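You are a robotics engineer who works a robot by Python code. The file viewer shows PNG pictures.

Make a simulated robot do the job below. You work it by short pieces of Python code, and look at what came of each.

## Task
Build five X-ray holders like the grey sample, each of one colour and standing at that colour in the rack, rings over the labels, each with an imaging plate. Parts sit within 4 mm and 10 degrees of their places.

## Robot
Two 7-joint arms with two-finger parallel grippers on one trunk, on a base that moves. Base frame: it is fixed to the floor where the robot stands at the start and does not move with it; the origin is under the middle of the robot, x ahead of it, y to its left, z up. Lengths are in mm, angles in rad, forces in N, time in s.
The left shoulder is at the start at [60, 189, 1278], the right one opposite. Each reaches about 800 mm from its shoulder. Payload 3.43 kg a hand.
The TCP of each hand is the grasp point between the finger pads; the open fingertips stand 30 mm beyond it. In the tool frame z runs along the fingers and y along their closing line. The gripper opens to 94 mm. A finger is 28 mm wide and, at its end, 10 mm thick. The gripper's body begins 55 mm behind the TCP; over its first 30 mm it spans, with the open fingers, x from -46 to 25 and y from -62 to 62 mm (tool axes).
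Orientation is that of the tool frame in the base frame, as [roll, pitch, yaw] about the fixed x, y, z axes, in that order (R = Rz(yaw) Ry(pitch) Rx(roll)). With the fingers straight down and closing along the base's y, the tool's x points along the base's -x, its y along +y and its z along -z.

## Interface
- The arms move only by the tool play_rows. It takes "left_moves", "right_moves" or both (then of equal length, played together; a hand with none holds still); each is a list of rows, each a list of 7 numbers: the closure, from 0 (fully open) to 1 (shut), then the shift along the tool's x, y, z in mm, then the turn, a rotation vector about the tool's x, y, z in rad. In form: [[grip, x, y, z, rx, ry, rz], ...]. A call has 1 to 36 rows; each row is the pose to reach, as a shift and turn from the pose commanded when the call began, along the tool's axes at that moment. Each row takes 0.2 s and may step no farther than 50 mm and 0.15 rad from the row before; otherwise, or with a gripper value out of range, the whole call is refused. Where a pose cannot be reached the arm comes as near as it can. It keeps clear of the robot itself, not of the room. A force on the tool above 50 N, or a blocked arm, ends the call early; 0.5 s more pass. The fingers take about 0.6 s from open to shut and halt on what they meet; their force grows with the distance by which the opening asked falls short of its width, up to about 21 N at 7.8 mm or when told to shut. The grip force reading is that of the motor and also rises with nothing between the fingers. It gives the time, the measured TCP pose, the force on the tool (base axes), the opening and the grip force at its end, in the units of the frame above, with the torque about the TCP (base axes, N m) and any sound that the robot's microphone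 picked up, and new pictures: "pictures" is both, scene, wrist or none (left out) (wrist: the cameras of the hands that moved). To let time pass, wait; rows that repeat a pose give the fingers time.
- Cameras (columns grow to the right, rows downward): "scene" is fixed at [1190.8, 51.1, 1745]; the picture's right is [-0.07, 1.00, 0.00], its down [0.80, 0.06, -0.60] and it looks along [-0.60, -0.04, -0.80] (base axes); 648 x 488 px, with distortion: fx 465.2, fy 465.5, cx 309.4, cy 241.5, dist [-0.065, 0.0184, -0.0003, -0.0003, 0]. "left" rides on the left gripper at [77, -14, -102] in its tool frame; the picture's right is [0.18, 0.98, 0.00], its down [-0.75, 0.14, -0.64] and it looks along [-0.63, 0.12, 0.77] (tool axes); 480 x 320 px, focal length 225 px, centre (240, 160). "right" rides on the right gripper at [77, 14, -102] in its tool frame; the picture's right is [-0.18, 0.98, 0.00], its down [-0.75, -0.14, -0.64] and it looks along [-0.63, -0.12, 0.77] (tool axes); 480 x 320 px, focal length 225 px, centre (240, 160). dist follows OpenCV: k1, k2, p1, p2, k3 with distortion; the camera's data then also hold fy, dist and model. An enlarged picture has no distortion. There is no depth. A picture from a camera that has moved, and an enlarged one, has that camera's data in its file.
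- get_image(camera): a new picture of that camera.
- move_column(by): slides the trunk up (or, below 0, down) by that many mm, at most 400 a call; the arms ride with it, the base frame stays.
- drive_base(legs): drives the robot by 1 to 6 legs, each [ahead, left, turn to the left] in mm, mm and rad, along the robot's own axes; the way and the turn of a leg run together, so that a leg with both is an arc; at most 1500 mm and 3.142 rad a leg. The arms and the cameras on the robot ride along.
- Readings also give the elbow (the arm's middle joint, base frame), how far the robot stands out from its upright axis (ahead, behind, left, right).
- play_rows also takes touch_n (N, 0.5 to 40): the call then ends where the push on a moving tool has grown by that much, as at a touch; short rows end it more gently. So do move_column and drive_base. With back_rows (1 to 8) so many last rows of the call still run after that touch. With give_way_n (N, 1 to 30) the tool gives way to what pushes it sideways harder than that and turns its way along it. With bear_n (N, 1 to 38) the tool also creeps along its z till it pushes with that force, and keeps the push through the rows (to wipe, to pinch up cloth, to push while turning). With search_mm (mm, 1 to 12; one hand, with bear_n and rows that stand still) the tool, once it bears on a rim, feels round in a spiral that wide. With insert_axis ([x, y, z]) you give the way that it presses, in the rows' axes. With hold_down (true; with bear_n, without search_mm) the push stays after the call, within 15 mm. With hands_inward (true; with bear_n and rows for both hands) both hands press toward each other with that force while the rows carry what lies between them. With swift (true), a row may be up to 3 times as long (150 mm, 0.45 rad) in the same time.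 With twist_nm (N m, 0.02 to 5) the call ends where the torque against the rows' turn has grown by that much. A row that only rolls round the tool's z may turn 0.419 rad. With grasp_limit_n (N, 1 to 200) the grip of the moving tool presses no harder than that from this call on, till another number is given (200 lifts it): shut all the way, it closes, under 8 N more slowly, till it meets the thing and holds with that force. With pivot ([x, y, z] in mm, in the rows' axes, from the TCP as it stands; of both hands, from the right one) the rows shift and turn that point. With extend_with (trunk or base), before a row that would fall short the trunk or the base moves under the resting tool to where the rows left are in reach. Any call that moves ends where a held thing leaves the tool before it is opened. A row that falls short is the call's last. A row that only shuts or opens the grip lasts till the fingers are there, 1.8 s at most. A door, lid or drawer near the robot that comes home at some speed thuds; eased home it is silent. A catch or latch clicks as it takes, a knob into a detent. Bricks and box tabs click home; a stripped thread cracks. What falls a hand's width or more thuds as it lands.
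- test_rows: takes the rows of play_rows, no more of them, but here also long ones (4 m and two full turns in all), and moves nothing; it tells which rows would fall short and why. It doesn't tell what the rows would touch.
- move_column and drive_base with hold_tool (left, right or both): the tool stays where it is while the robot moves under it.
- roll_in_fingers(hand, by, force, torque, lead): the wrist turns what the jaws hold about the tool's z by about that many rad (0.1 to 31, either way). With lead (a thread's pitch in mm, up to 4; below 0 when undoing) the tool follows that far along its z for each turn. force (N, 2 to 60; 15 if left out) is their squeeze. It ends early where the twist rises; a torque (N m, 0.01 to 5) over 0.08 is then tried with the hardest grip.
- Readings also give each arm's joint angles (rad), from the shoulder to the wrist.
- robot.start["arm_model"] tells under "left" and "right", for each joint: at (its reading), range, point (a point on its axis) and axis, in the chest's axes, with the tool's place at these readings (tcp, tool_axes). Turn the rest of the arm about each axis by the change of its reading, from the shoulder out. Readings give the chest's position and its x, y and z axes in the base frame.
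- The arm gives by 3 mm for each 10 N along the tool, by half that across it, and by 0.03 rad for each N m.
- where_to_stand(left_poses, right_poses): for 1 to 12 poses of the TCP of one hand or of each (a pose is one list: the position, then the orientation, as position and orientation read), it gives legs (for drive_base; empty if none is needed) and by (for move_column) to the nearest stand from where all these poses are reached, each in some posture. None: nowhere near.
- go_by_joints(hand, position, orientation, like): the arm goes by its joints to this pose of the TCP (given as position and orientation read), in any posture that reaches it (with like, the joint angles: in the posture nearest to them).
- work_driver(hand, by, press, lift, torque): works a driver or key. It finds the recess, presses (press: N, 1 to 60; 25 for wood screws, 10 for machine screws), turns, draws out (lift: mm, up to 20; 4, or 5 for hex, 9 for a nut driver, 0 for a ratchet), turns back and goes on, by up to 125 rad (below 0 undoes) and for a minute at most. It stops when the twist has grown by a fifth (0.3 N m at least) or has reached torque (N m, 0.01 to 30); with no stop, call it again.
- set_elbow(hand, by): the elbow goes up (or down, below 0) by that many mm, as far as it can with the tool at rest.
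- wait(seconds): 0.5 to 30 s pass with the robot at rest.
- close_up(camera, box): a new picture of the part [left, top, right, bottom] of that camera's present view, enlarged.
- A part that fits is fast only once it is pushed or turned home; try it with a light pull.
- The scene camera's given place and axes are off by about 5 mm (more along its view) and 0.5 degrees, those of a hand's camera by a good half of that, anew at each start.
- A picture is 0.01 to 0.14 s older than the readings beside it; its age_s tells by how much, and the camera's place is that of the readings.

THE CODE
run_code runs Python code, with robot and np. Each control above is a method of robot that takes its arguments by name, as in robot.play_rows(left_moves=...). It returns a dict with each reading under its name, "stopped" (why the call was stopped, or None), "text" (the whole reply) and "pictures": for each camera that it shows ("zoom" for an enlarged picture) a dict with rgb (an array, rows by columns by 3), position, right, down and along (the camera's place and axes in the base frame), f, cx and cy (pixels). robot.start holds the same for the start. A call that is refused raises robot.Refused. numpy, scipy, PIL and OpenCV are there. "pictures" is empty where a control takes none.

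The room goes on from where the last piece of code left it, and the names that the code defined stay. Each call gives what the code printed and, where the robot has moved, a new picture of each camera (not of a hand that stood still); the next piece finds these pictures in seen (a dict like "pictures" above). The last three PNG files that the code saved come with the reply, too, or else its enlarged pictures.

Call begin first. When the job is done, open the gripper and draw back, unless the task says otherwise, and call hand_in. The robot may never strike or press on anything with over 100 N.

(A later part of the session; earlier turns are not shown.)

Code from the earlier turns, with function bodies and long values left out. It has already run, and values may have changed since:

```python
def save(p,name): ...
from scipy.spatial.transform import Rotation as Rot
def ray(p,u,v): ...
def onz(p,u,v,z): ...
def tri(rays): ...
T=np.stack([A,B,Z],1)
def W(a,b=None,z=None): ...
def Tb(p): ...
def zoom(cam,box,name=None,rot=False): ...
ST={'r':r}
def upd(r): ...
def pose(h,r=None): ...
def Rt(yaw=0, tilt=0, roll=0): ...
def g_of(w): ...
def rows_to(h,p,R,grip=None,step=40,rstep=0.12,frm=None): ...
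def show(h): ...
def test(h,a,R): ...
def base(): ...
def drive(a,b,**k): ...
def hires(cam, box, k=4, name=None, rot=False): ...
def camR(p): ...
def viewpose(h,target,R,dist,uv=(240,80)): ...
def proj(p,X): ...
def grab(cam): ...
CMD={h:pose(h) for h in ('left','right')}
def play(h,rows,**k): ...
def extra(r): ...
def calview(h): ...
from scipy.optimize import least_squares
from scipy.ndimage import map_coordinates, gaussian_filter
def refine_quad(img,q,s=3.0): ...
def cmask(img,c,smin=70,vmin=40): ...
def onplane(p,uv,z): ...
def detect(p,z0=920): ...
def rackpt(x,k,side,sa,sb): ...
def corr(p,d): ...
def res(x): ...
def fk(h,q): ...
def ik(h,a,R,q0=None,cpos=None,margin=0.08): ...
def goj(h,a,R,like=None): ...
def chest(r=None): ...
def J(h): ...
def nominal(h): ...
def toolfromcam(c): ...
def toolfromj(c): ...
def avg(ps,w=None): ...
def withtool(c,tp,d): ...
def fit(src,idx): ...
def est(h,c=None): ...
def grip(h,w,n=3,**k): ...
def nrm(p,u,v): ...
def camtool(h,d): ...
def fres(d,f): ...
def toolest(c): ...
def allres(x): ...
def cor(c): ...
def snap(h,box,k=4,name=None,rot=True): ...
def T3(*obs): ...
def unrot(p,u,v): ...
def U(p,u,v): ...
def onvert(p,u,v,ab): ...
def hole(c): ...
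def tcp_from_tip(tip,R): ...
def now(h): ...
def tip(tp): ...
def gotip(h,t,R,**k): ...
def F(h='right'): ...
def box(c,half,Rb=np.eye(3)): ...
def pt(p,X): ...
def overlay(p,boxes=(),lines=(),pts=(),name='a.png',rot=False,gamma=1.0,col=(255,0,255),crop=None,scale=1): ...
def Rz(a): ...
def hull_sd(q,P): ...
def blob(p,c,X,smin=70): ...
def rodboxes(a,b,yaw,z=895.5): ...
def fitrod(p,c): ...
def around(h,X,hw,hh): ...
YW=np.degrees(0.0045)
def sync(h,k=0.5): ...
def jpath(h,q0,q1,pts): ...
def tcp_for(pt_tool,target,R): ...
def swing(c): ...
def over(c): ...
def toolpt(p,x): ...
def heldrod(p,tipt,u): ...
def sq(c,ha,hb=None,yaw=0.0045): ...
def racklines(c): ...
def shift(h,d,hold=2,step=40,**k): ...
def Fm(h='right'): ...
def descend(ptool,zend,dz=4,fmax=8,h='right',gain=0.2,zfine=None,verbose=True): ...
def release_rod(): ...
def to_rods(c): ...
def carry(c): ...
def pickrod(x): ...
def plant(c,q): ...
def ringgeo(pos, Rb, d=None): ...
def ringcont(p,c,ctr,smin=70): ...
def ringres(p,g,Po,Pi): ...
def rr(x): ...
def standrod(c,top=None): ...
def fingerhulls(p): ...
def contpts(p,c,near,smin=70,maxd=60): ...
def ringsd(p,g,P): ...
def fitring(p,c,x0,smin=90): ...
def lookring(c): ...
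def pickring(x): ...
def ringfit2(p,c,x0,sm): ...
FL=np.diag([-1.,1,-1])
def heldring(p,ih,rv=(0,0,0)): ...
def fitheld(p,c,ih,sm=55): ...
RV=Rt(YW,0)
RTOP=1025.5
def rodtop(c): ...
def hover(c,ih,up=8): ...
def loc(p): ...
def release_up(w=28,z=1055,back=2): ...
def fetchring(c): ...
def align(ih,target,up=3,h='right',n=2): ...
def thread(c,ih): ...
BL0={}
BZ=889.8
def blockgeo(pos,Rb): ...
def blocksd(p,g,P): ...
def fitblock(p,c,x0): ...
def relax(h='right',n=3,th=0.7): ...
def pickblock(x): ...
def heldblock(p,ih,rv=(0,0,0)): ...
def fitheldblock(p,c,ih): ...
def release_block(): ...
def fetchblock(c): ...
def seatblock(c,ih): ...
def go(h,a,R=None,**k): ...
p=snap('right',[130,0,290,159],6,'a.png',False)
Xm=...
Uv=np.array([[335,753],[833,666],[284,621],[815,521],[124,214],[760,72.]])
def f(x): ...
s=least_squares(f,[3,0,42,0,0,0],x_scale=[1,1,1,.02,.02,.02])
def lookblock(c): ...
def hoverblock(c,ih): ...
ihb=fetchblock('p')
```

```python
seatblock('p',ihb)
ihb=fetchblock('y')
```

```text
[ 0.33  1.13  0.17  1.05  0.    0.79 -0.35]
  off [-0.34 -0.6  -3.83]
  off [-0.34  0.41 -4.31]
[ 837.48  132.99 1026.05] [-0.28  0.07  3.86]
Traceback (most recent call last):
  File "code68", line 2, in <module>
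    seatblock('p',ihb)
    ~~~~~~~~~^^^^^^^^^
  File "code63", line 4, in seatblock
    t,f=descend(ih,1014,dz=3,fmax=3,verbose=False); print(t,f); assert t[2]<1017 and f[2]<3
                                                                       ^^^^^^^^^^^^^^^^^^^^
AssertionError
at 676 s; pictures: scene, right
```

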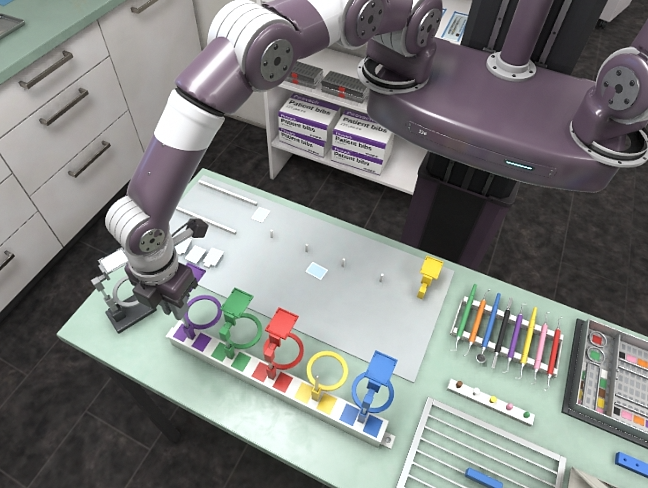

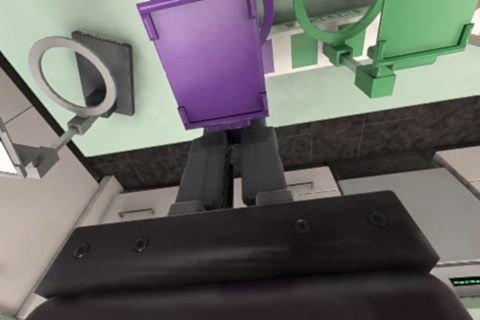

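```python
print(Tb(ST['r']['right_torque']))
shift('right',[0,0,7],hold=2); print(toolpt(now('right'),ihb),Fm())
ps=hires('scene',[140,280,230,345],6,'a.png')
```

```text
[-0.03  0.06 -0.01]
[ 836.59  132.64 1030.88] [-0.32 -0.21 -0.15]
at 676 s; pictures: scene, right, a.png
```

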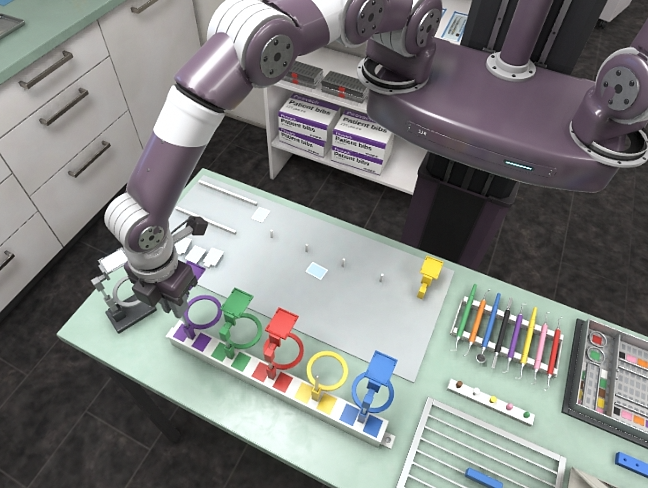

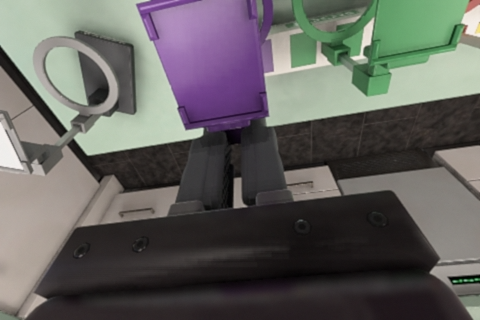

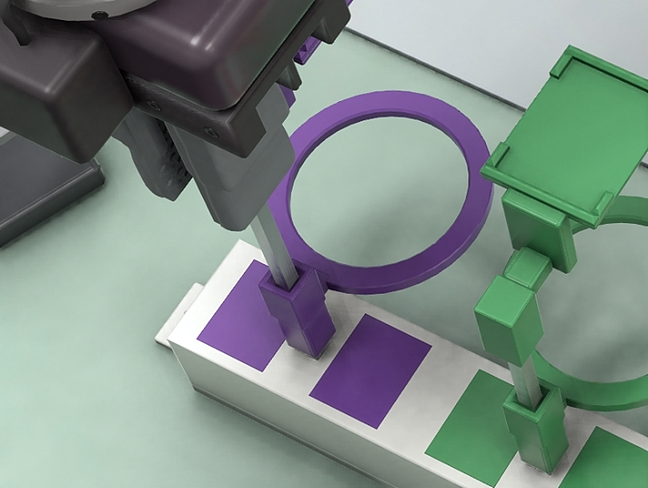

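```python
align(ihb,np.array([834.9,134.0,RTOP]),n=3)
t,f=descend(ihb,1014,dz=2,fmax=3)
if t[2]<1017 and f[2]<3:
    t,f=descend(ihb,996,dz=4,zfine=1005,fmax=6,verbose=False); print('seated',t,f)
```

```text
off [-1.99  0.93 -3.63]
  off [-0.4  -0.24 -3.5 ]
1026.9 [ 834.25  134.59 1026.7 ] [-0.2   0.17  0.04] [-0.03  0.01  0.04] []
1024.9 [ 834.37  134.08 1024.98] [ 0.2   0.06 -0.01] [-0.02 -0.05  0.  ] []
1022.9 [ 833.83  135.3  1023.61] [ 0.14 -0.56 -0.83] [ 0.01 -0.02  0.02] []
1020.9 [ 835.6   135.55 1020.72] [-0.05 -0.14 -0.21] [0.01 0.01 0.  ] []
1018.9 [ 834.37  135.47 1019.23] [-0.15 -0.03  0.16] [ 0.02  0.01 -0.02] []
1016.9 [ 834.29  135.21 1017.79] [-0.01 -0.03 -0.06] [-0.02 -0.01 -0.03] []
1014.9 [ 834.26  134.58 1015.35] [-0.05  0.1  -0.02] [-0.    0.01 -0.02] []
1014.0 [ 833.73  135.11 1014.25] [-0.14  0.2  -0.1 ] [-0.01 -0.    0.01] []
seated [ 835.36  134.02 1004.36] [ 0.26 -0.02  7.72]
at 694 s; pictures: scene, right
```

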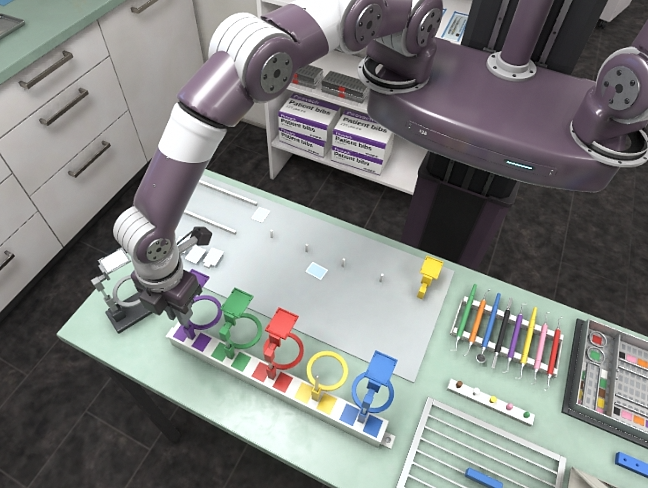

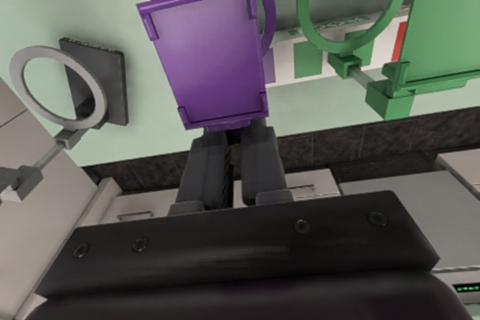

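```python
release_block()
_rodtop=rodtop
def rodtop(c): return _rodtop(c)+[-1.0,0,0]
ihb=fetchblock('y')
```

```text
[-0.78  0.87  0.45  2.   -0.46 -0.13  1.23]
y block [528.11 499.3 ] 0.27 0.74 609
  off [ -0.54  -0.55 -22.53]
grip 12.6 [-0.19 -0.23 -0.04]
in hand [ 3.58 -0.08 37.72] [-0.19 -0.23 -0.04]
  lift [ 0.74 -2.3  -0.27]
  lift [ 0.12 -1.15 -0.2 ]
  lift [ 0.33 -1.01  0.21]
  lift [ 0.31  0.11 -0.02]
  lift [ 0.44 -0.01 -0.1 ]
held [ 1.82  0.   38.46] [ 0.24 -0.08 -0.42] 0.22 434
at 718 s; pictures: scene, right, a.png
```

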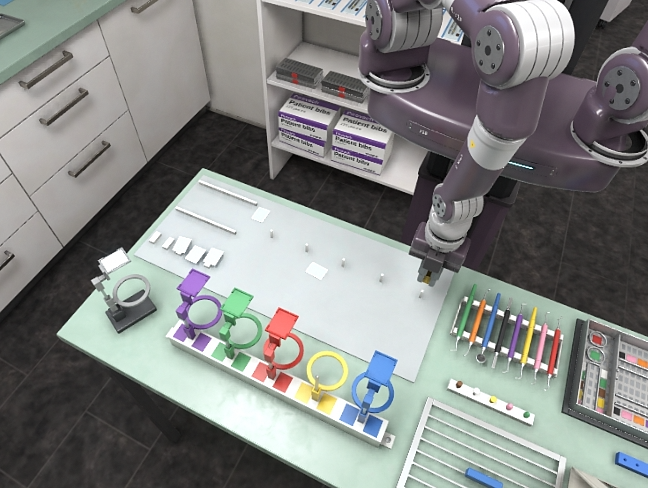

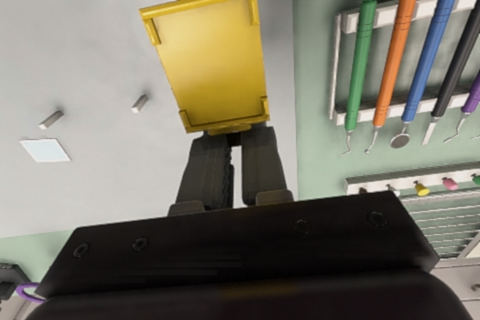

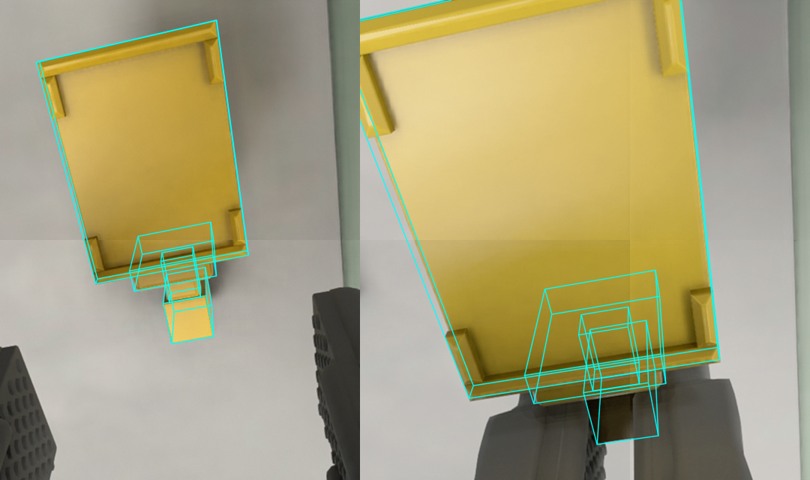

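```python
seatblock('y',ihb)
go('right',[680,150,1080],Rt(0,0),grip=0)
go('right',[625,5,1010],Rt(0,0)); go('right',[622,5,975],Rt(0,0)); sync('right'); print(J('right'))
L1=snap('right',[120,20,360,180],4,'a.png',False)
```

```text
[-0.18  1.03  0.23  1.2   0.    0.68  0.17]
  off [-0.64  0.09 -4.38]
  off [ 0.07 -1.3  -2.85]
[ 833.7   399.04 1014.05] [-0.15 -0.03 -0.23]
y seated [ 834.91  399.36 1004.29] [-0.42 -0.13  6.58]
[ 0.83  1.04  0.46  1.34 -0.    0.3  -0.83]
at 748 s; pictures: scene, right, a.png
```

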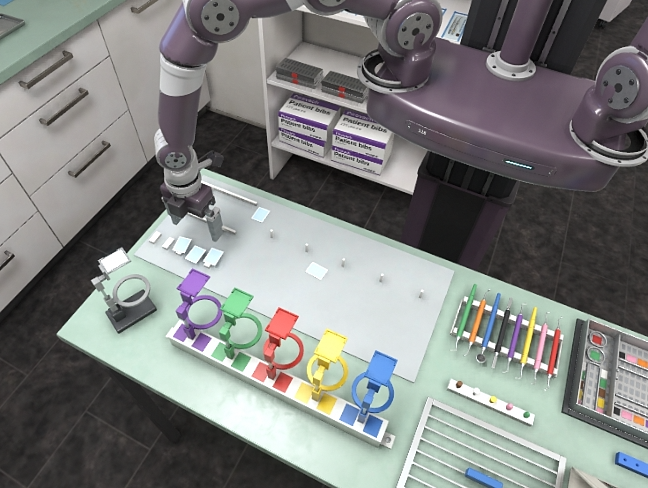

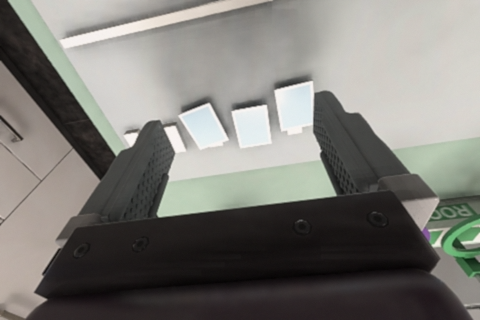

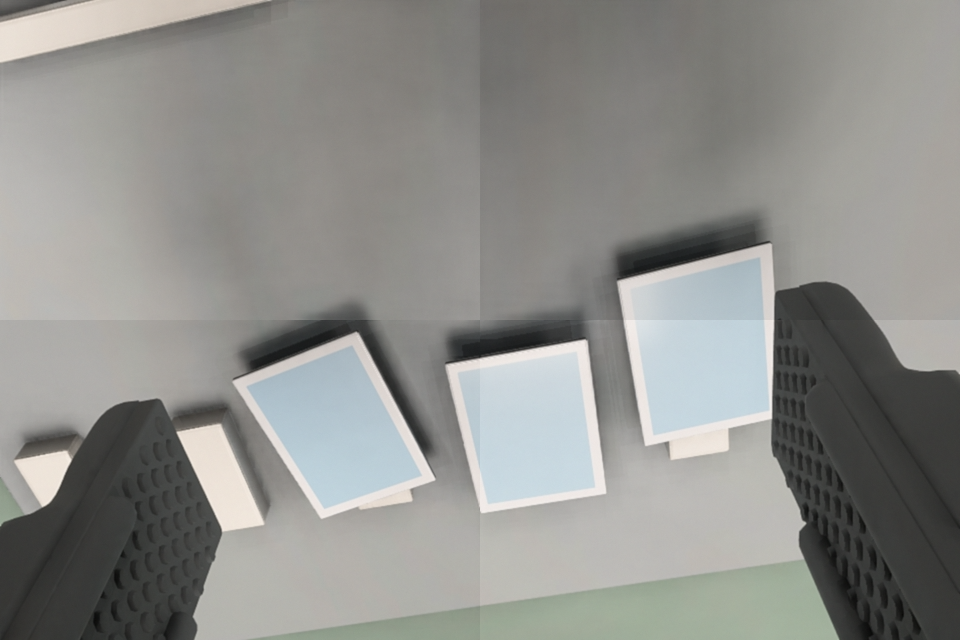

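```python
R=Rt(-75,5); a=viewpose('right',[650,10,892],R,190,(240,80)); print(a,ik('right',a,R,J('right')))
go('right',[640,30,1000],Rt(-35,0)); go('right',a,R); sync('right'); print(J('right'))
L2=snap('right',[160,20,320,126],6,'a.png',False)
```

```text
[648.67   4.69 969.7 ] (array([ 0.76,  0.99,  0.61,  1.2 , -0.17,  0.27,  0.7 ]), 0.0023365071979207864)
[ 0.76  1.06  0.45  1.33 -0.2   0.23  0.74]
at 751 s; pictures: scene, right, a.png
```

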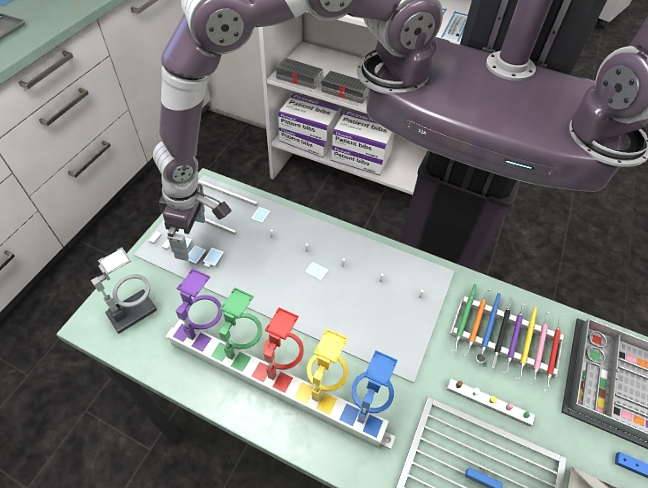

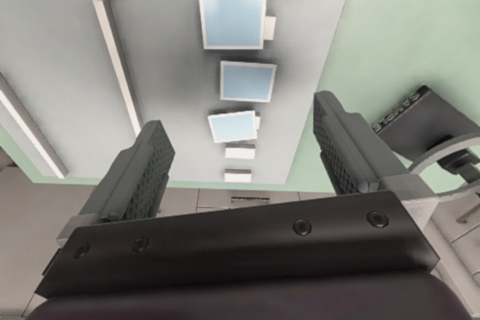

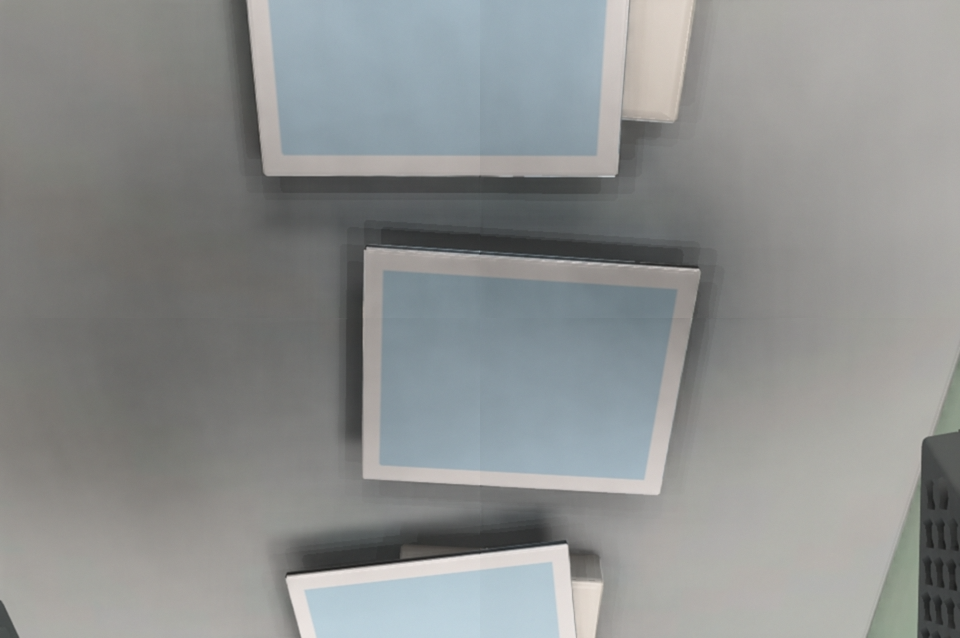

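```python
for n,a_,b_ in [('2 near+B',(586,340),(364,249)),('2 far+B',(606,493),(700,269)),('2 far-B',(482,513),(660,494)),('2 near-B',(446,365),(363,478)),
  ('3 near-B',(618,281),(264,176)),('3 far-B',(645,446),(617,177)),('1 near+B',(357,333),(286,577)),('1 far+B',(435,480),(568,545)),('sup3 far-B',(671,460),(675,123))]:
    print(n,T3((L1,*a_),(L2,*b_)))
for qd in ([(233,381),(357,333),(435,480),(322,518)],[(446,365),(586,340),(606,493),(482,513)],[(618,281),(771,243),(776,418),(645,446)]):
    X=onplane(L1,qd,892); print(X.mean(0),np.linalg.norm(X-np.roll(X,-1,0),axis=1),np.degrees(np.arctan2(*(X[3]-X[0]+X[2]-X[1])[[1,0]]))); print(X[:,:2].tolist())
```

```text
2 near+B (array([636.69,  27.05, 893.09]), [0.15, 0.15])
2 far+B (array([677.75,  27.33, 892.6 ]), [0.11, 0.11])
2 far-B (array([677.87,  -3.29, 893.02]), [0.02, 0.02])
2 near-B (array([636.94,  -3.55, 893.13]), [0.03, 0.03])
3 near-B (array([624.95,  34.79, 893.34]), [0.01, 0.01])
3 far-B (array([665.9 ,  37.44, 892.99]), [0.0, 0.0])
1 near+B (array([626.11, -20.44, 892.96]), [0.15, 0.15])
1 far+B (array([666.23, -12.49, 892.75]), [0.06, 0.06])
sup3 far-B (array([671.85,  43.32, 891.7 ]), [0.02, 0.02])
[649.67 -31.73 892.  ] [30.59 40.95 30.57 40.95] 11.430731087466661
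[[632.5620984802053, -50.790005603137686], [626.6455329882511, -20.782151698856588], [666.7888064525589, -12.674294512629361], [672.6949425808511, -42.66654597870283]]
[657.94  11.78 892.  ] [30.71 40.93 30.69 41.07] 0.43052056688211626
[[637.5310883185718, -3.7268643621672526], [637.3514827314546, 26.98210070796586], [678.2839431015018, 27.280849737560303], [678.5992057396429, -3.409449339991861]]
[645.02  51.36 892.  ] [30.79 41.26 29.96 41.11] 3.112660632988162
[[625.539934963254, 34.88821037017051], [623.3795767432541, 65.6019532312226], [664.6030909188166, 67.43026638604432], [666.5658667248422, 37.5325961438763]]
at 751 s; pictures: none, as the robot has not moved
```

```python
PL={1:(649.2,-31.5,11.4),2:(657.3,11.9,0.4),3:(644.5,51.5,3.5)}
TIP=np.array([0,0,30.])
def plategeo(ctr,Rb,ha=20.5,hb=15.3): return np.array(ctr)+np.array([[-ha,-hb,0],[ha,-hb,0],[ha,hb,0],[-ha,hb,0],[-ha,-hb,0]])@Rb.T
def edgepts(p,segs,chan,s,n=14,mask=None):
    # segs: (A,B,inside point); finds the strongest fall of chan from inside to outside
    out=[]; ts=np.arange(-s,s+.01,.5); H_,W_=chan.shape; fh=fingerhulls(p)+(mask or [])
    for i,(a,b,c) in enumerate(segs):
        qa,qb,qc=pt(p,np.array([a,b,c])); d=(qb-qa)/np.linalg.norm(qb-qa); nn=np.array([-d[1],d[0]]); nn*=np.sign(nn@(qa-qc))
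        for f in np.linspace(.06,.94,n):
            m=qa+(qb-qa)*f
            if min(m)<s+2 or m[0]>W_-s-2 or m[1]>H_-s-2 or any(hull_sd(h_,m[None])[0]<4 for h_ in fh): continue
            xy=m+ts[:,None]*nn; pr=np.mean([map_coordinates(chan,[xy[:,1]-.5+k*d[1],xy[:,0]-.5+k*d[0]],order=1,mode='nearest') for k in(-2,0,2)],0)
            g=-np.gradient(pr); j=np.argmax(g)
            if g[j]<1.0 or j in(0,len(ts)-1): continue
            t=ts[j]+.25*(g[j-1]-g[j+1])/(g[j-1]-2*g[j]+g[j+1]-1e-9); out.append((i,m+t*nn))
    return out
def edgefit(p,segf,x0,prior,chan,ss=(22,8,4),mask=None):
    x=np.array(x0,float); x0=x.copy(); prior=np.array(prior,float); chan=gaussian_filter(chan.astype(float),1.0)
    for s_ in ss:
        E=edgepts(p,segf(x),chan,s_,mask=mask); I=np.array([e[0] for e in E]); P=np.array([e[1] for e in E])
        def f(x):
            sg=segf(x); qa=pt(p,np.array([g[0] for g in sg]))[I]; qb=pt(p,np.array([g[1] for g in sg]))[I]; d=qb-qa; d/=np.linalg.norm(d,axis=1)[:,None]
            r=d[:,0]*(P-qa)[:,1]-d[:,1]*(P-qa)[:,0]
            return np.concatenate([np.sign(r)*np.sqrt(np.log1p((r/(s_/6))**2)),(x-x0)/prior])
        s=least_squares(f,x,x_scale=prior); x=s.x
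    return x,np.bincount(I,minlength=4).tolist(),round(float(np.median(abs(s.fun[:len(I)]))),2)
def rectsegs(q): c=q[:4].mean(0); return [(q[i],q[i+1],c) for i in range(4)]
def bright(p): return p['rgb'].astype(float).min(2)
def fitplate(p,x0,z,pz=0.05):
    x,n,e=edgefit(p,lambda x:rectsegs(plategeo([x[0],x[1],x[3]],Rz(x[2]))),[x0[0],x0[1],np.radians(x0[2]),z],[3,3,.1,pz],bright(p))
    print('plate',x[[0,1,3]],round(np.degrees(x[2]),2),n,e); return x
def above_plate(x0,z,turn,up=25):
    R=Rt(x0[2]+turn,0); w=(41 if turn else 30.6)+12
    t=tip(CMD['right']); gotip('right',[x0[0],x0[1],z+up+35],R,grip=g_of(w)); sync('right')
    gotip('right',[x0[0],x0[1],z+up],R); sync('right'); print(J('right'))
    p=snap('right',[160,20,320,126],6); return p
p=above_plate(PL[2],893,-90); x=fitplate(p,PL[2],893)
overlay(p,[],[plategeo([x[0],x[1],x[3]],Rz(x[2]))],col=(255,0,0));
```

```text
[0.75 1.17 0.4  1.22 0.01 0.34 0.8 ]
plate [656.11  12.41 893.05] 0.2 [6, 14, 14, 12] 0.69
at 753 s; pictures: scene, right, a.png
```

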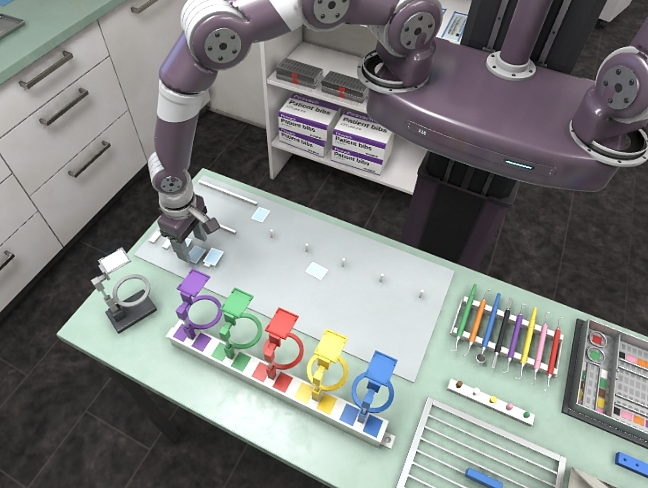

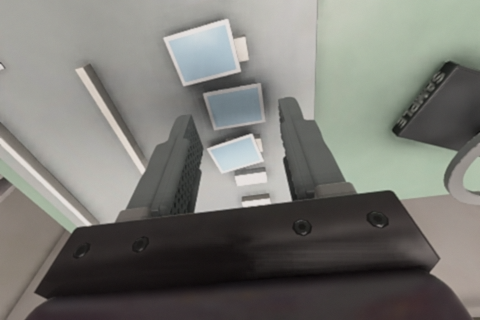

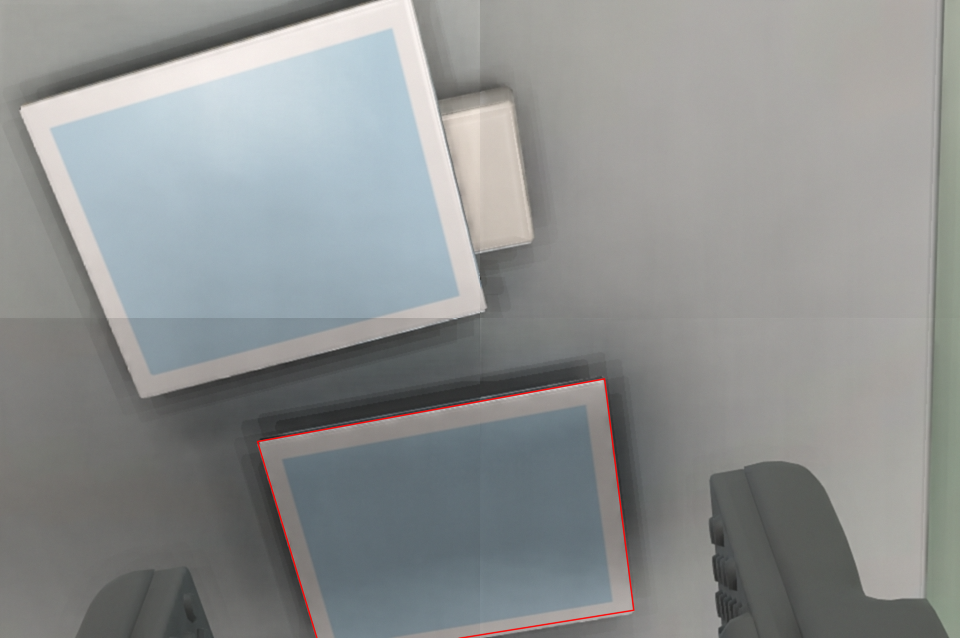

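```python
def settle(target,n=3,tol=.5,**k):
    for i in range(n):
        d=target-tip(now('right')['tp']); print('  off',d)
        if abs(d).max()<tol: break
        shift('right',.7*d,hold=2,**k)
def pickplate(x,turn,depth=2.5,N=6):
    R=Rt(np.degrees(x[2])+turn,0); t=np.array([x[0],x[1],x[3]-depth])
    gotip('right',t+[0,0,7],R); sync('right')
    r=gotip('right',t,R,touch_n=3); assert not r['stopped']
    settle(t,touch_n=3)
    play('right',[[g_of((41 if turn else 30.6)+3),0,0,0,0,0,0]]*3)
    grip('right',0,6,grasp_limit_n=N); show('right')
    tp=now('right')['tp']; ih=tp[1].T@(W(x[0],x[1],x[3])-tp[0]); print('in hand',ih); ih[1]=0
    shift('right',[0,0,6],step=3,hold=0); shift('right',[0,0,30],hold=1); show('right'); return ih
def heldplate(p,ih,turn,rv=(0,0,0)): return plategeo(toolpt(p,ih),T.T@p['tp'][1]@FL@Rot.from_rotvec(rv).as_matrix()@Rz(-np.radians(turn)))
def fitheldplate(p,ih,turn):
    x,n,e=edgefit(p,lambda x:rectsegs(heldplate(p,ih+x[:3],turn,x[3:])),np.zeros(6),[2,.3,.7,.02,.02,.02],bright(p))
    print('held plate',ih+x[:3],np.degrees(x[3:]),n,e); return ih+x[:3],x[3:]
ih=pickplate([656.7,12.1,np.radians(.3),893],-90)
p=snap('right',[160,70,320,176],6); ih2,rv=fitheldplate(p,ih,-90)
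overlay(p,[],[heldplate(p,ih2,-90,rv)],col=(255,0,0),gamma=.7);
```

```text
off [-1.29  0.36  0.24]
  off [-0.02  0.31  0.77]
  off [ 1.09  0.25 -0.27]
right pos [656.27  11.24 919.7 ] z [ 0.  0. -1.] y [1.   0.01 0.  ] F [-0.7 -0.4  0. ] w 40.6 gf 5.8 t 759.6
in hand [ 0.04  0.65 27.77]
right pos [655.42  12.51 954.9 ] z [ 0.  0. -1.] y [1.   0.01 0.  ] F [ 0.76  0.53 -0.5 ] w 40.6 gf 5.4 t 761.3
held plate [ 0.23  0.   27.78] [ 0.04 -0.01 -0.08] [0, 0, 14, 0] 0.04
at 761 s; pictures: scene, right, a.png
```

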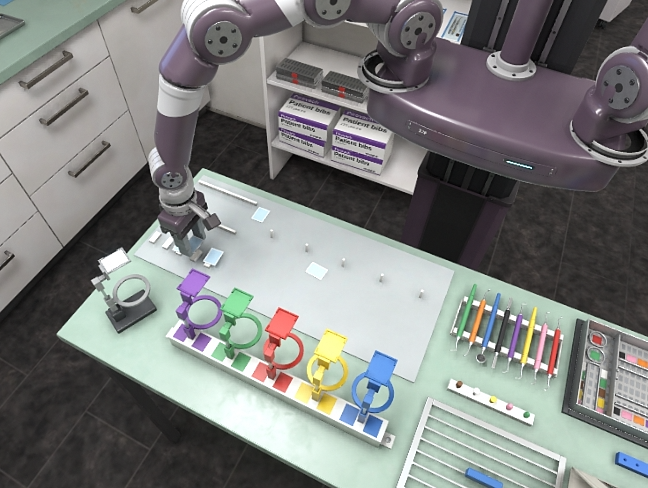

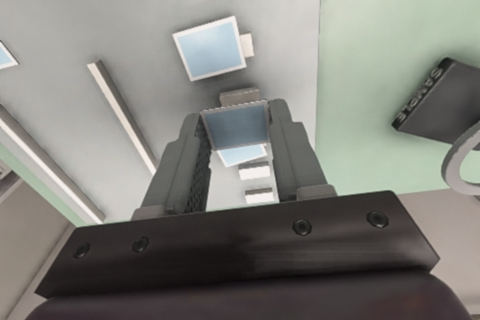

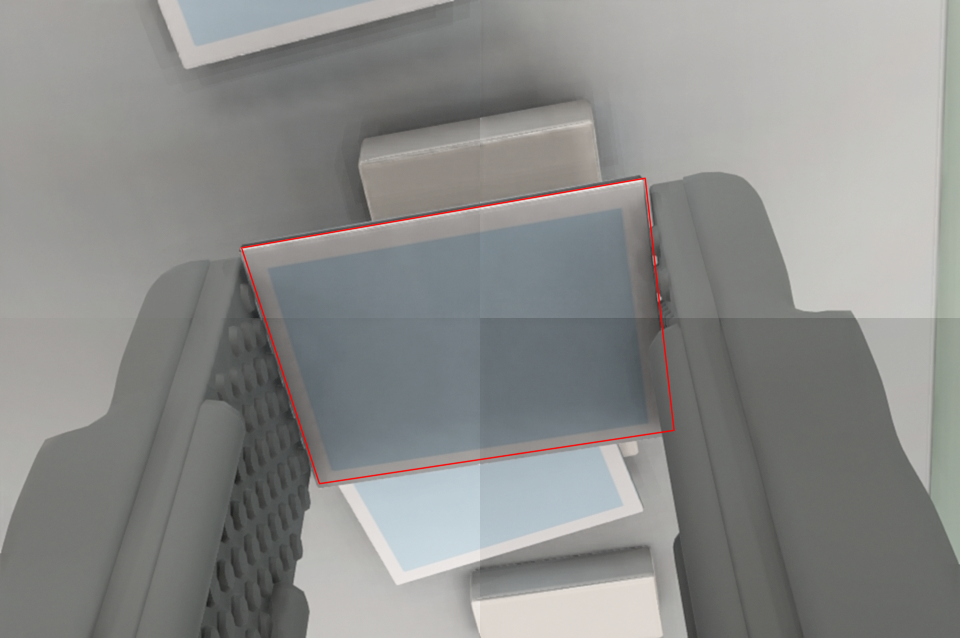

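```python
TZ=1052.3
def tray0(c): h=hole(c); return np.array([h[0]-47.5,h[1]-.2,TZ])
def satch(p): 
    im=p['rgb'].astype(float); return 255*(im.max(2)-im.min(2))/(im.max(2)+15)
def traysegs(x): return rectsegs(plategeo([x[0],x[1],x[3]],Rz(x[2])@Rot.from_euler('y',x[4]).as_matrix(),23.7,18.95))
def trayline(x): return plategeo([x[0],x[1],x[3]],Rz(x[2])@Rot.from_euler('y',x[4]).as_matrix(),23.7,18.95)
def to_tray(c,turn):
    R=Rt(YW+turn,0); t=tip(CMD['right']); t0=tray0(c)
    gotip('right',[t[0]+(0 if t[0]>600 else 40),t[1],990],CMD['right'][1])
    gotip('right',[690,max(min(t[1],t0[1]),150),1085],R); gotip('right',[700,t0[1],1085],R)
    off=Tb(R@[-26,0,0]); gotip('right',t0+off+[0,0,30],R); sync('right'); print(J('right'))
    return snap('right',[160,20,320,126],6)
p=to_tray('r',-90); t0=tray0('r')
overlay(p,[],[trayline([t0[0],t0[1],.0045,TZ,0])],col=(0,255,255));
```

```text
[0.05 0.74 0.37 1.45 0.   0.57 1.5 ]
at 767 s; pictures: scene, right, a.png
```

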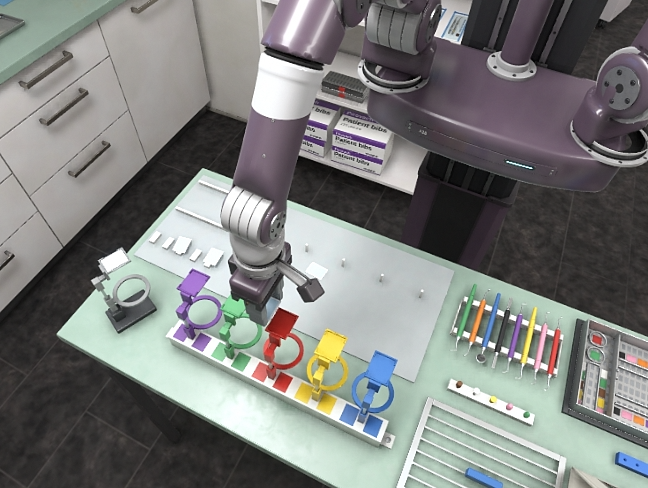

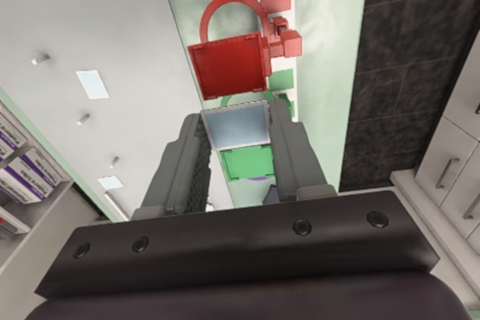

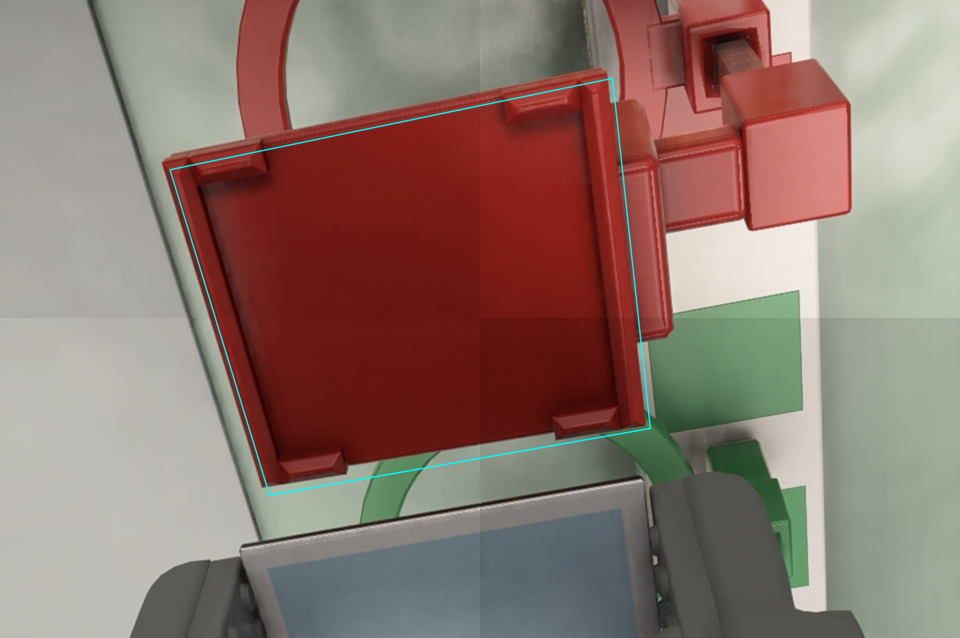

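```python
def tray_pnp(p,c,uvs):
    t0=tray0(c); x0=np.array([t0[0],t0[1],.0045,TZ,0]); pr=np.array([3,3,.05,.7,.02]); uvs=np.array(uvs,float)
    q=pt(p,trayline(x0)[:4]); idx=[np.argmin(np.linalg.norm(q-u,axis=1)) for u in uvs]
    s=least_squares(lambda x:np.concatenate([(pt(p,trayline(x)[idx])-uvs).ravel()/2,(x-x0)/pr]),x0,x_scale=pr)
    print(c,'tray',s.x[[0,1,3]],np.degrees(s.x[[2,4]]),abs(s.fun[:-5]).max().round(1)); return s.x
xt=tray_pnp(p,'r',[(164,163),(606,76),(645,425),(262,487)])
def hovertray(xt,ih,turn,up):
    R=Rt(np.degrees(xt[2])+turn,0); go('right',tcp_for(ih,[xt[0],xt[1],xt[3]+up],R),R); sync('right')
hovertray(xt,ih2,-90,18); hovertray(xt,ih2,-90,8)
def lookplace(xt,ih,turn,name='a.png'):
    p=snap('right',[160,70,320,176],6); print('plate at',toolpt(p,ih),'tray',xt[[0,1,3]])
    im=overlay(p,[],[trayline(xt)],col=(0,255,255),gamma=.6,crop=(120,60,840,560),name=name); return p
p=lookplace(xt,ih2,-90)
```

```text
r tray [ 787.51  310.1  1051.88] [-0.08 -0.62] 1.0
plate at [ 785.76  311.06 1059.28] tray [ 787.51  310.1  1051.88]
at 768 s; pictures: scene, right, a.png
```

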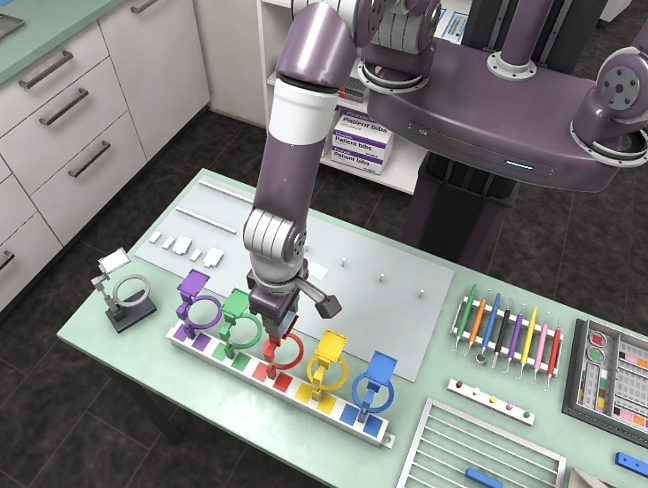

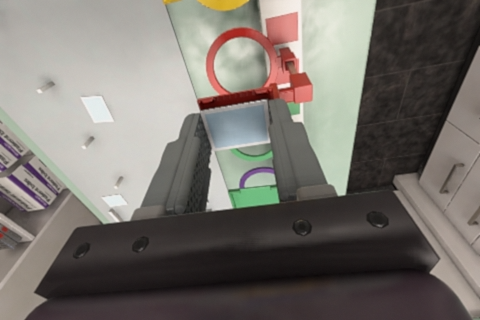

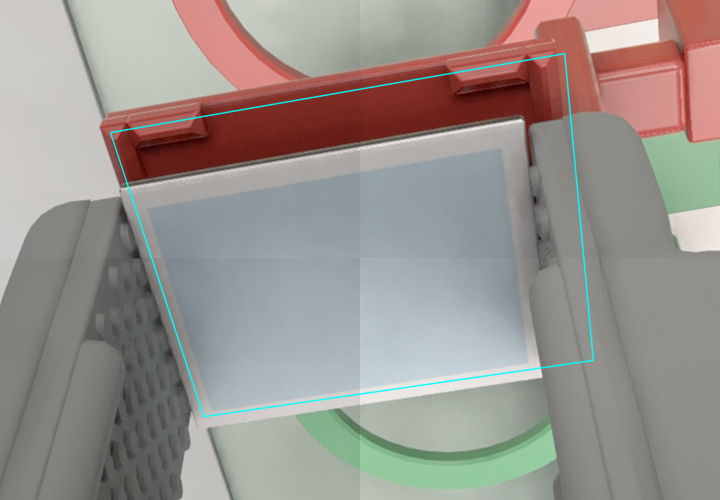

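```python
def reloff(p,xt,ih,uvs,off=(120,60)):
    uvs=np.array(uvs,float)+off; L=trayline(xt)[:4]; q=pt(p,L); idx=[np.argmin(np.linalg.norm(q-u,axis=1)) for u in uvs]
    d=np.mean([onplane(p,[u],L[i][2])[0]-L[i] for u,i in zip(uvs,idx)],0)
    r=xt[[0,1,3]]+d-toolpt(p,ih); print('tray - plate',r); return r
d=reloff(p,xt,ih2,[(102,127),(555,48)])
shift('right',[d[0],d[1],d[2]+5],hold=3,touch_n=2); print(Fm())
p=lookplace(xt,ih2,-90)
```

```text
tray - plate [ 0.96 -0.19 -7.4 ]
[-0.12 -0.09  0.06]
plate at [ 787.57  310.46 1056.87] tray [ 787.51  310.1  1051.88]
at 769 s; pictures: scene, a.png
```

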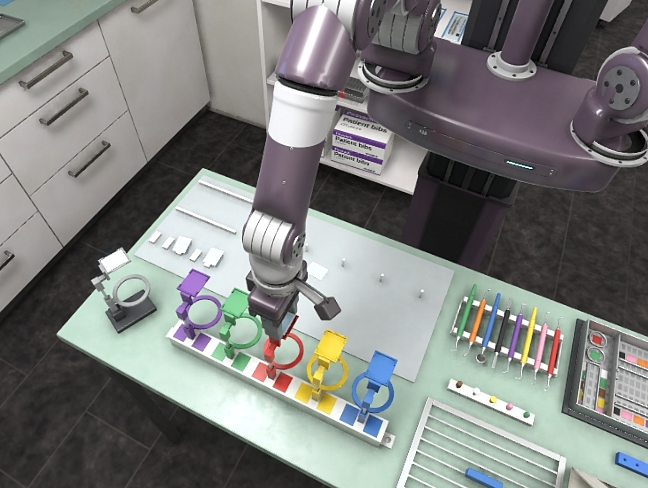

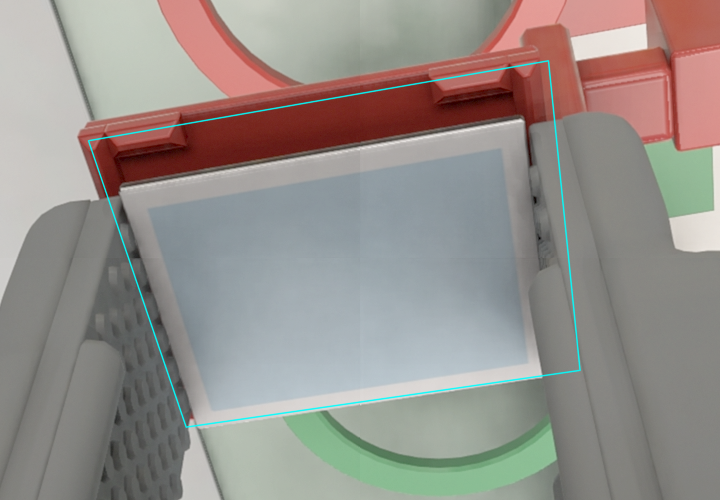

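```python
d=reloff(p,xt,ih2,[(79,137),(538,57)])
shift('right',[d[0],d[1],0],hold=3)
def touchdown(ih,zmin,st=0.6,fth=0.7):
    f0=Fm()[2]
    for i in range(12):
        r=shift('right',[0,0,-st],hold=5); f=Fm(); z=toolpt({'tp':CMD['right']},ih)[2]; print(round(z,1),f)
        if f[2]>fth or z<zmin: break
touchdown(ih2,1052)
p=lookplace(xt,ih2,-90)
```

```text
tray - plate [-0.97  0.22 -4.99]
1056.6 [-0.19 -0.08  1.25]
plate at [ 787.28  309.93 1055.2 ] tray [ 787.51  310.1  1051.88]
at 771 s; pictures: scene, a.png
```

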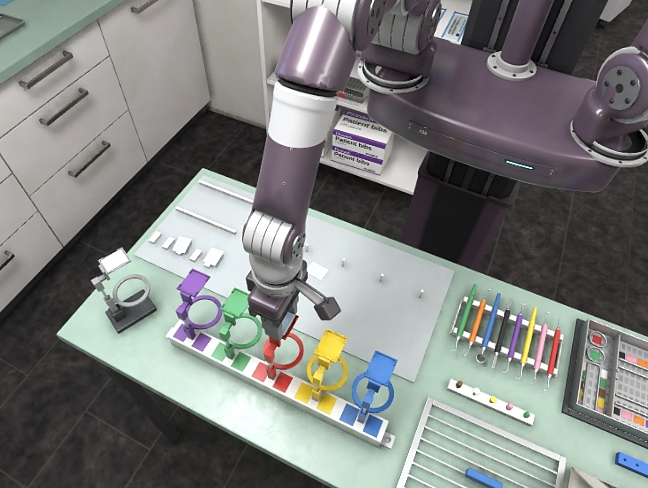

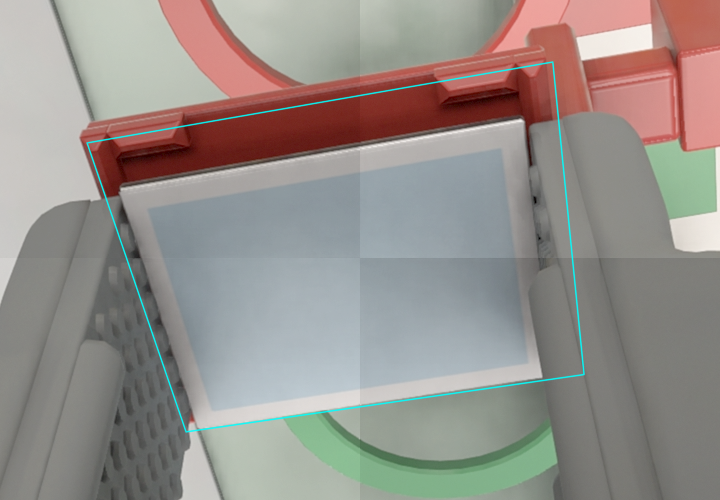

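```python
def reloff2(p,xt,ih,uvs,hgt,off=(120,60)):
    x=xt.copy(); x[3]=toolpt(p,ih)[2]-hgt; return reloff(p,x,ih,uvs,off)
d=reloff2(p,xt,ih2,[(81,137),(544,56)],4.1)
```

```text
tray - plate [-0.46  0.59 -4.1 ]
at 771 s; pictures: none, as the robot has not moved
```

```python
shift('right',[-.45,.55,.5],hold=3); print(Fm())
def letgo(turn):
    w=ST['r']['right_gripper_width']
    play('right',[[g_of(w+4),0,0,0,0,0,0]]*4); play('right',[[g_of(w+8),0,0,0,0,0,0]]*2); print(ST['r']['right_gripper_width'],Fm())
    shift('right',[0,0,6],step=3,hold=0); shift('right',Tb(CMD['right'][1]@[-10,0,-22]),hold=1)
letgo(-90)
p=snap('right',[160,20,320,126],6,'a.png',False)
```

```text
[-0.2   0.3   0.29]
48.8 [-0.12 -0.13  0.16]
at 777 s; pictures: scene, right, a.png
```

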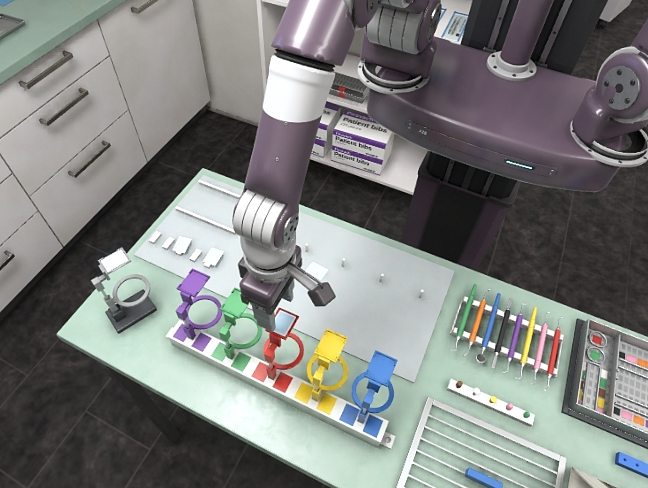

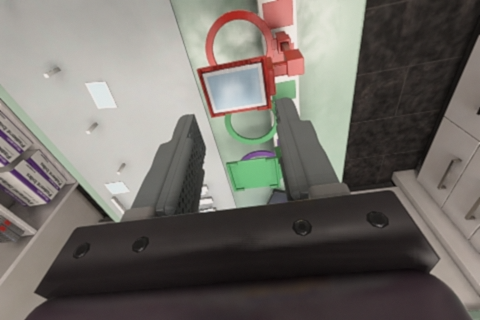

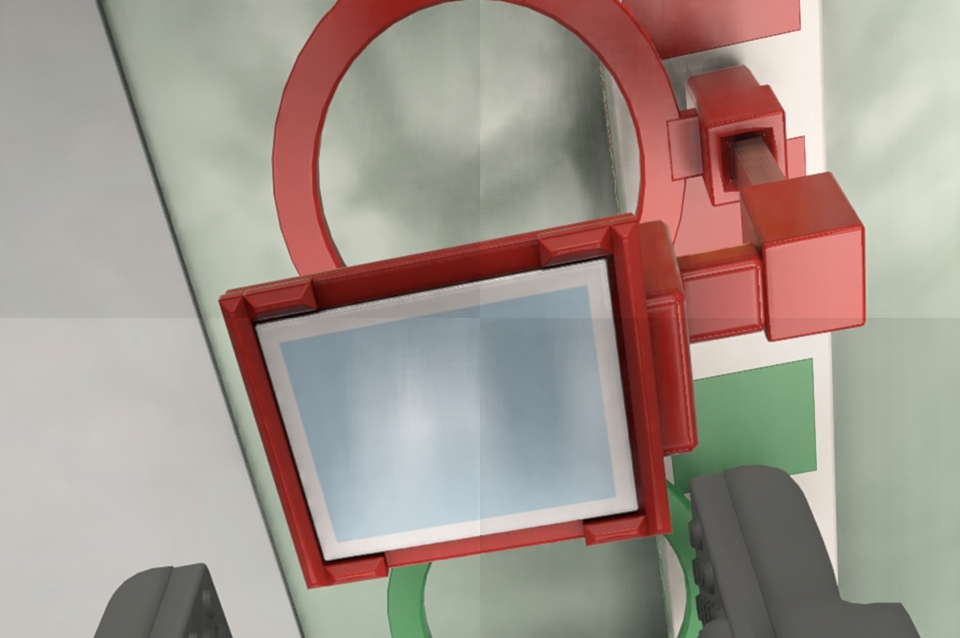

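```python
def leave_tray():
    t=tip(CMD['right']); gotip('right',[690,t[1],1090],CMD['right'][1]); gotip('right',[670,min(t[1],310),1060],Rt(0,0))
def above_plate(x0,z,turn,up=25,gap=8):
    R=Rt(x0[2]+turn,0); w=(41 if turn else 30.6)+gap
    gotip('right',[x0[0],x0[1],z+up+55],R,grip=g_of(w)); sync('right')
    gotip('right',[x0[0],x0[1],z+up],R); sync('right'); print(J('right'))
    return snap('right',[160,30,320,136],6)
leave_tray()
p=above_plate(PL[3],893,0); x=fitplate(p,PL[3],893)
x[:2]=(x[:2]+PL[3][:2])/2
assert abs(np.degrees(x[2])-PL[3][2])<1.5
ih=pickplate(x,0)
p=snap('right',[160,70,320,176],6); ih2,rv=fitheldplate(p,ih,0)
overlay(p,[],[heldplate(p,ih2,0,rv)],col=(255,0,0),gamma=.7,crop=(120,60,840,560));
```

```text
[ 0.71  1.1   0.46  1.36  0.    0.21 -0.78]
plate [643.83  50.97 893.  ] 3.84 [14, 14, 14, 14] 0.29
  off [ 0.31 -0.26  0.69]
  off [ 0.6  -0.16 -1.05]
  off [0.43 0.47 0.84]
right pos [644.48  49.75 919.8 ] z [-0.  0. -1.] y [-0.06  1.    0.  ] F [-0.12  0.82  0.3 ] w 30.6 gf 6.3 t 791.5
in hand [-0.63  0.93 27.44]
right pos [645.77  48.98 955.8 ] z [-0.  0. -1.] y [-0.06  1.    0.  ] F [-0.16 -0.39  0.1 ] w 30.6 gf 5.8 t 793.2
held plate [ 1.41  0.   26.76] [-0.25  0.82 -0.09] [1, 4, 1, 14] 0.04
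at 793 s; pictures: scene, right, a.png
```

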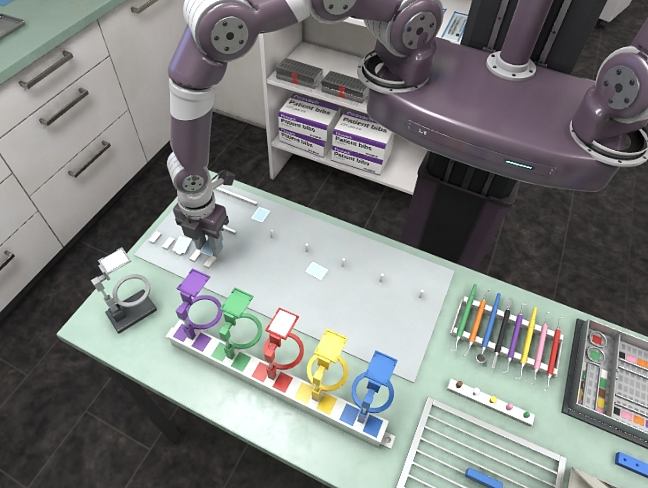

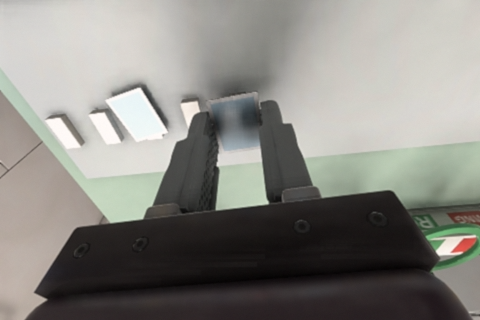

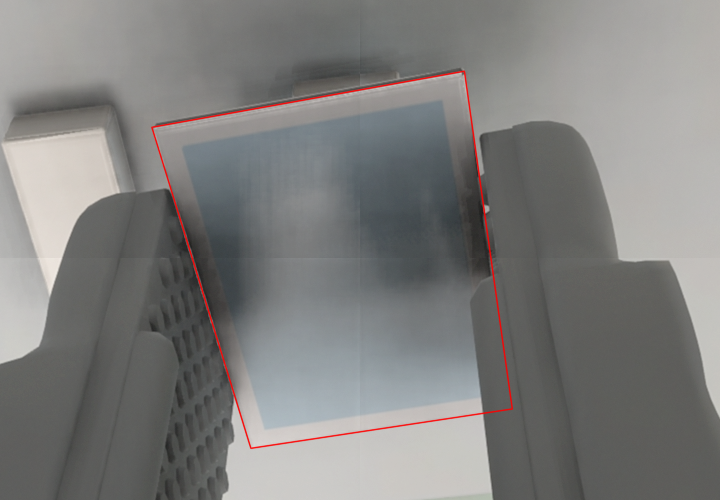

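```python
ih2=np.array([1.2,0,27.2])
def looktray(c,turn):
    p=to_tray(c,turn); t0=tray0(c)
    overlay(p,[],[],pts=trayline([t0[0],t0[1],.0045,TZ,0])[:4],col=(0,255,255),crop=(120,0,840,640)); return p
p=looktray('p',0)
```

```text
[ 0.35  0.94  0.23  1.21  0.    0.76 -0.37]
at 799 s; pictures: scene, right, a.png
```

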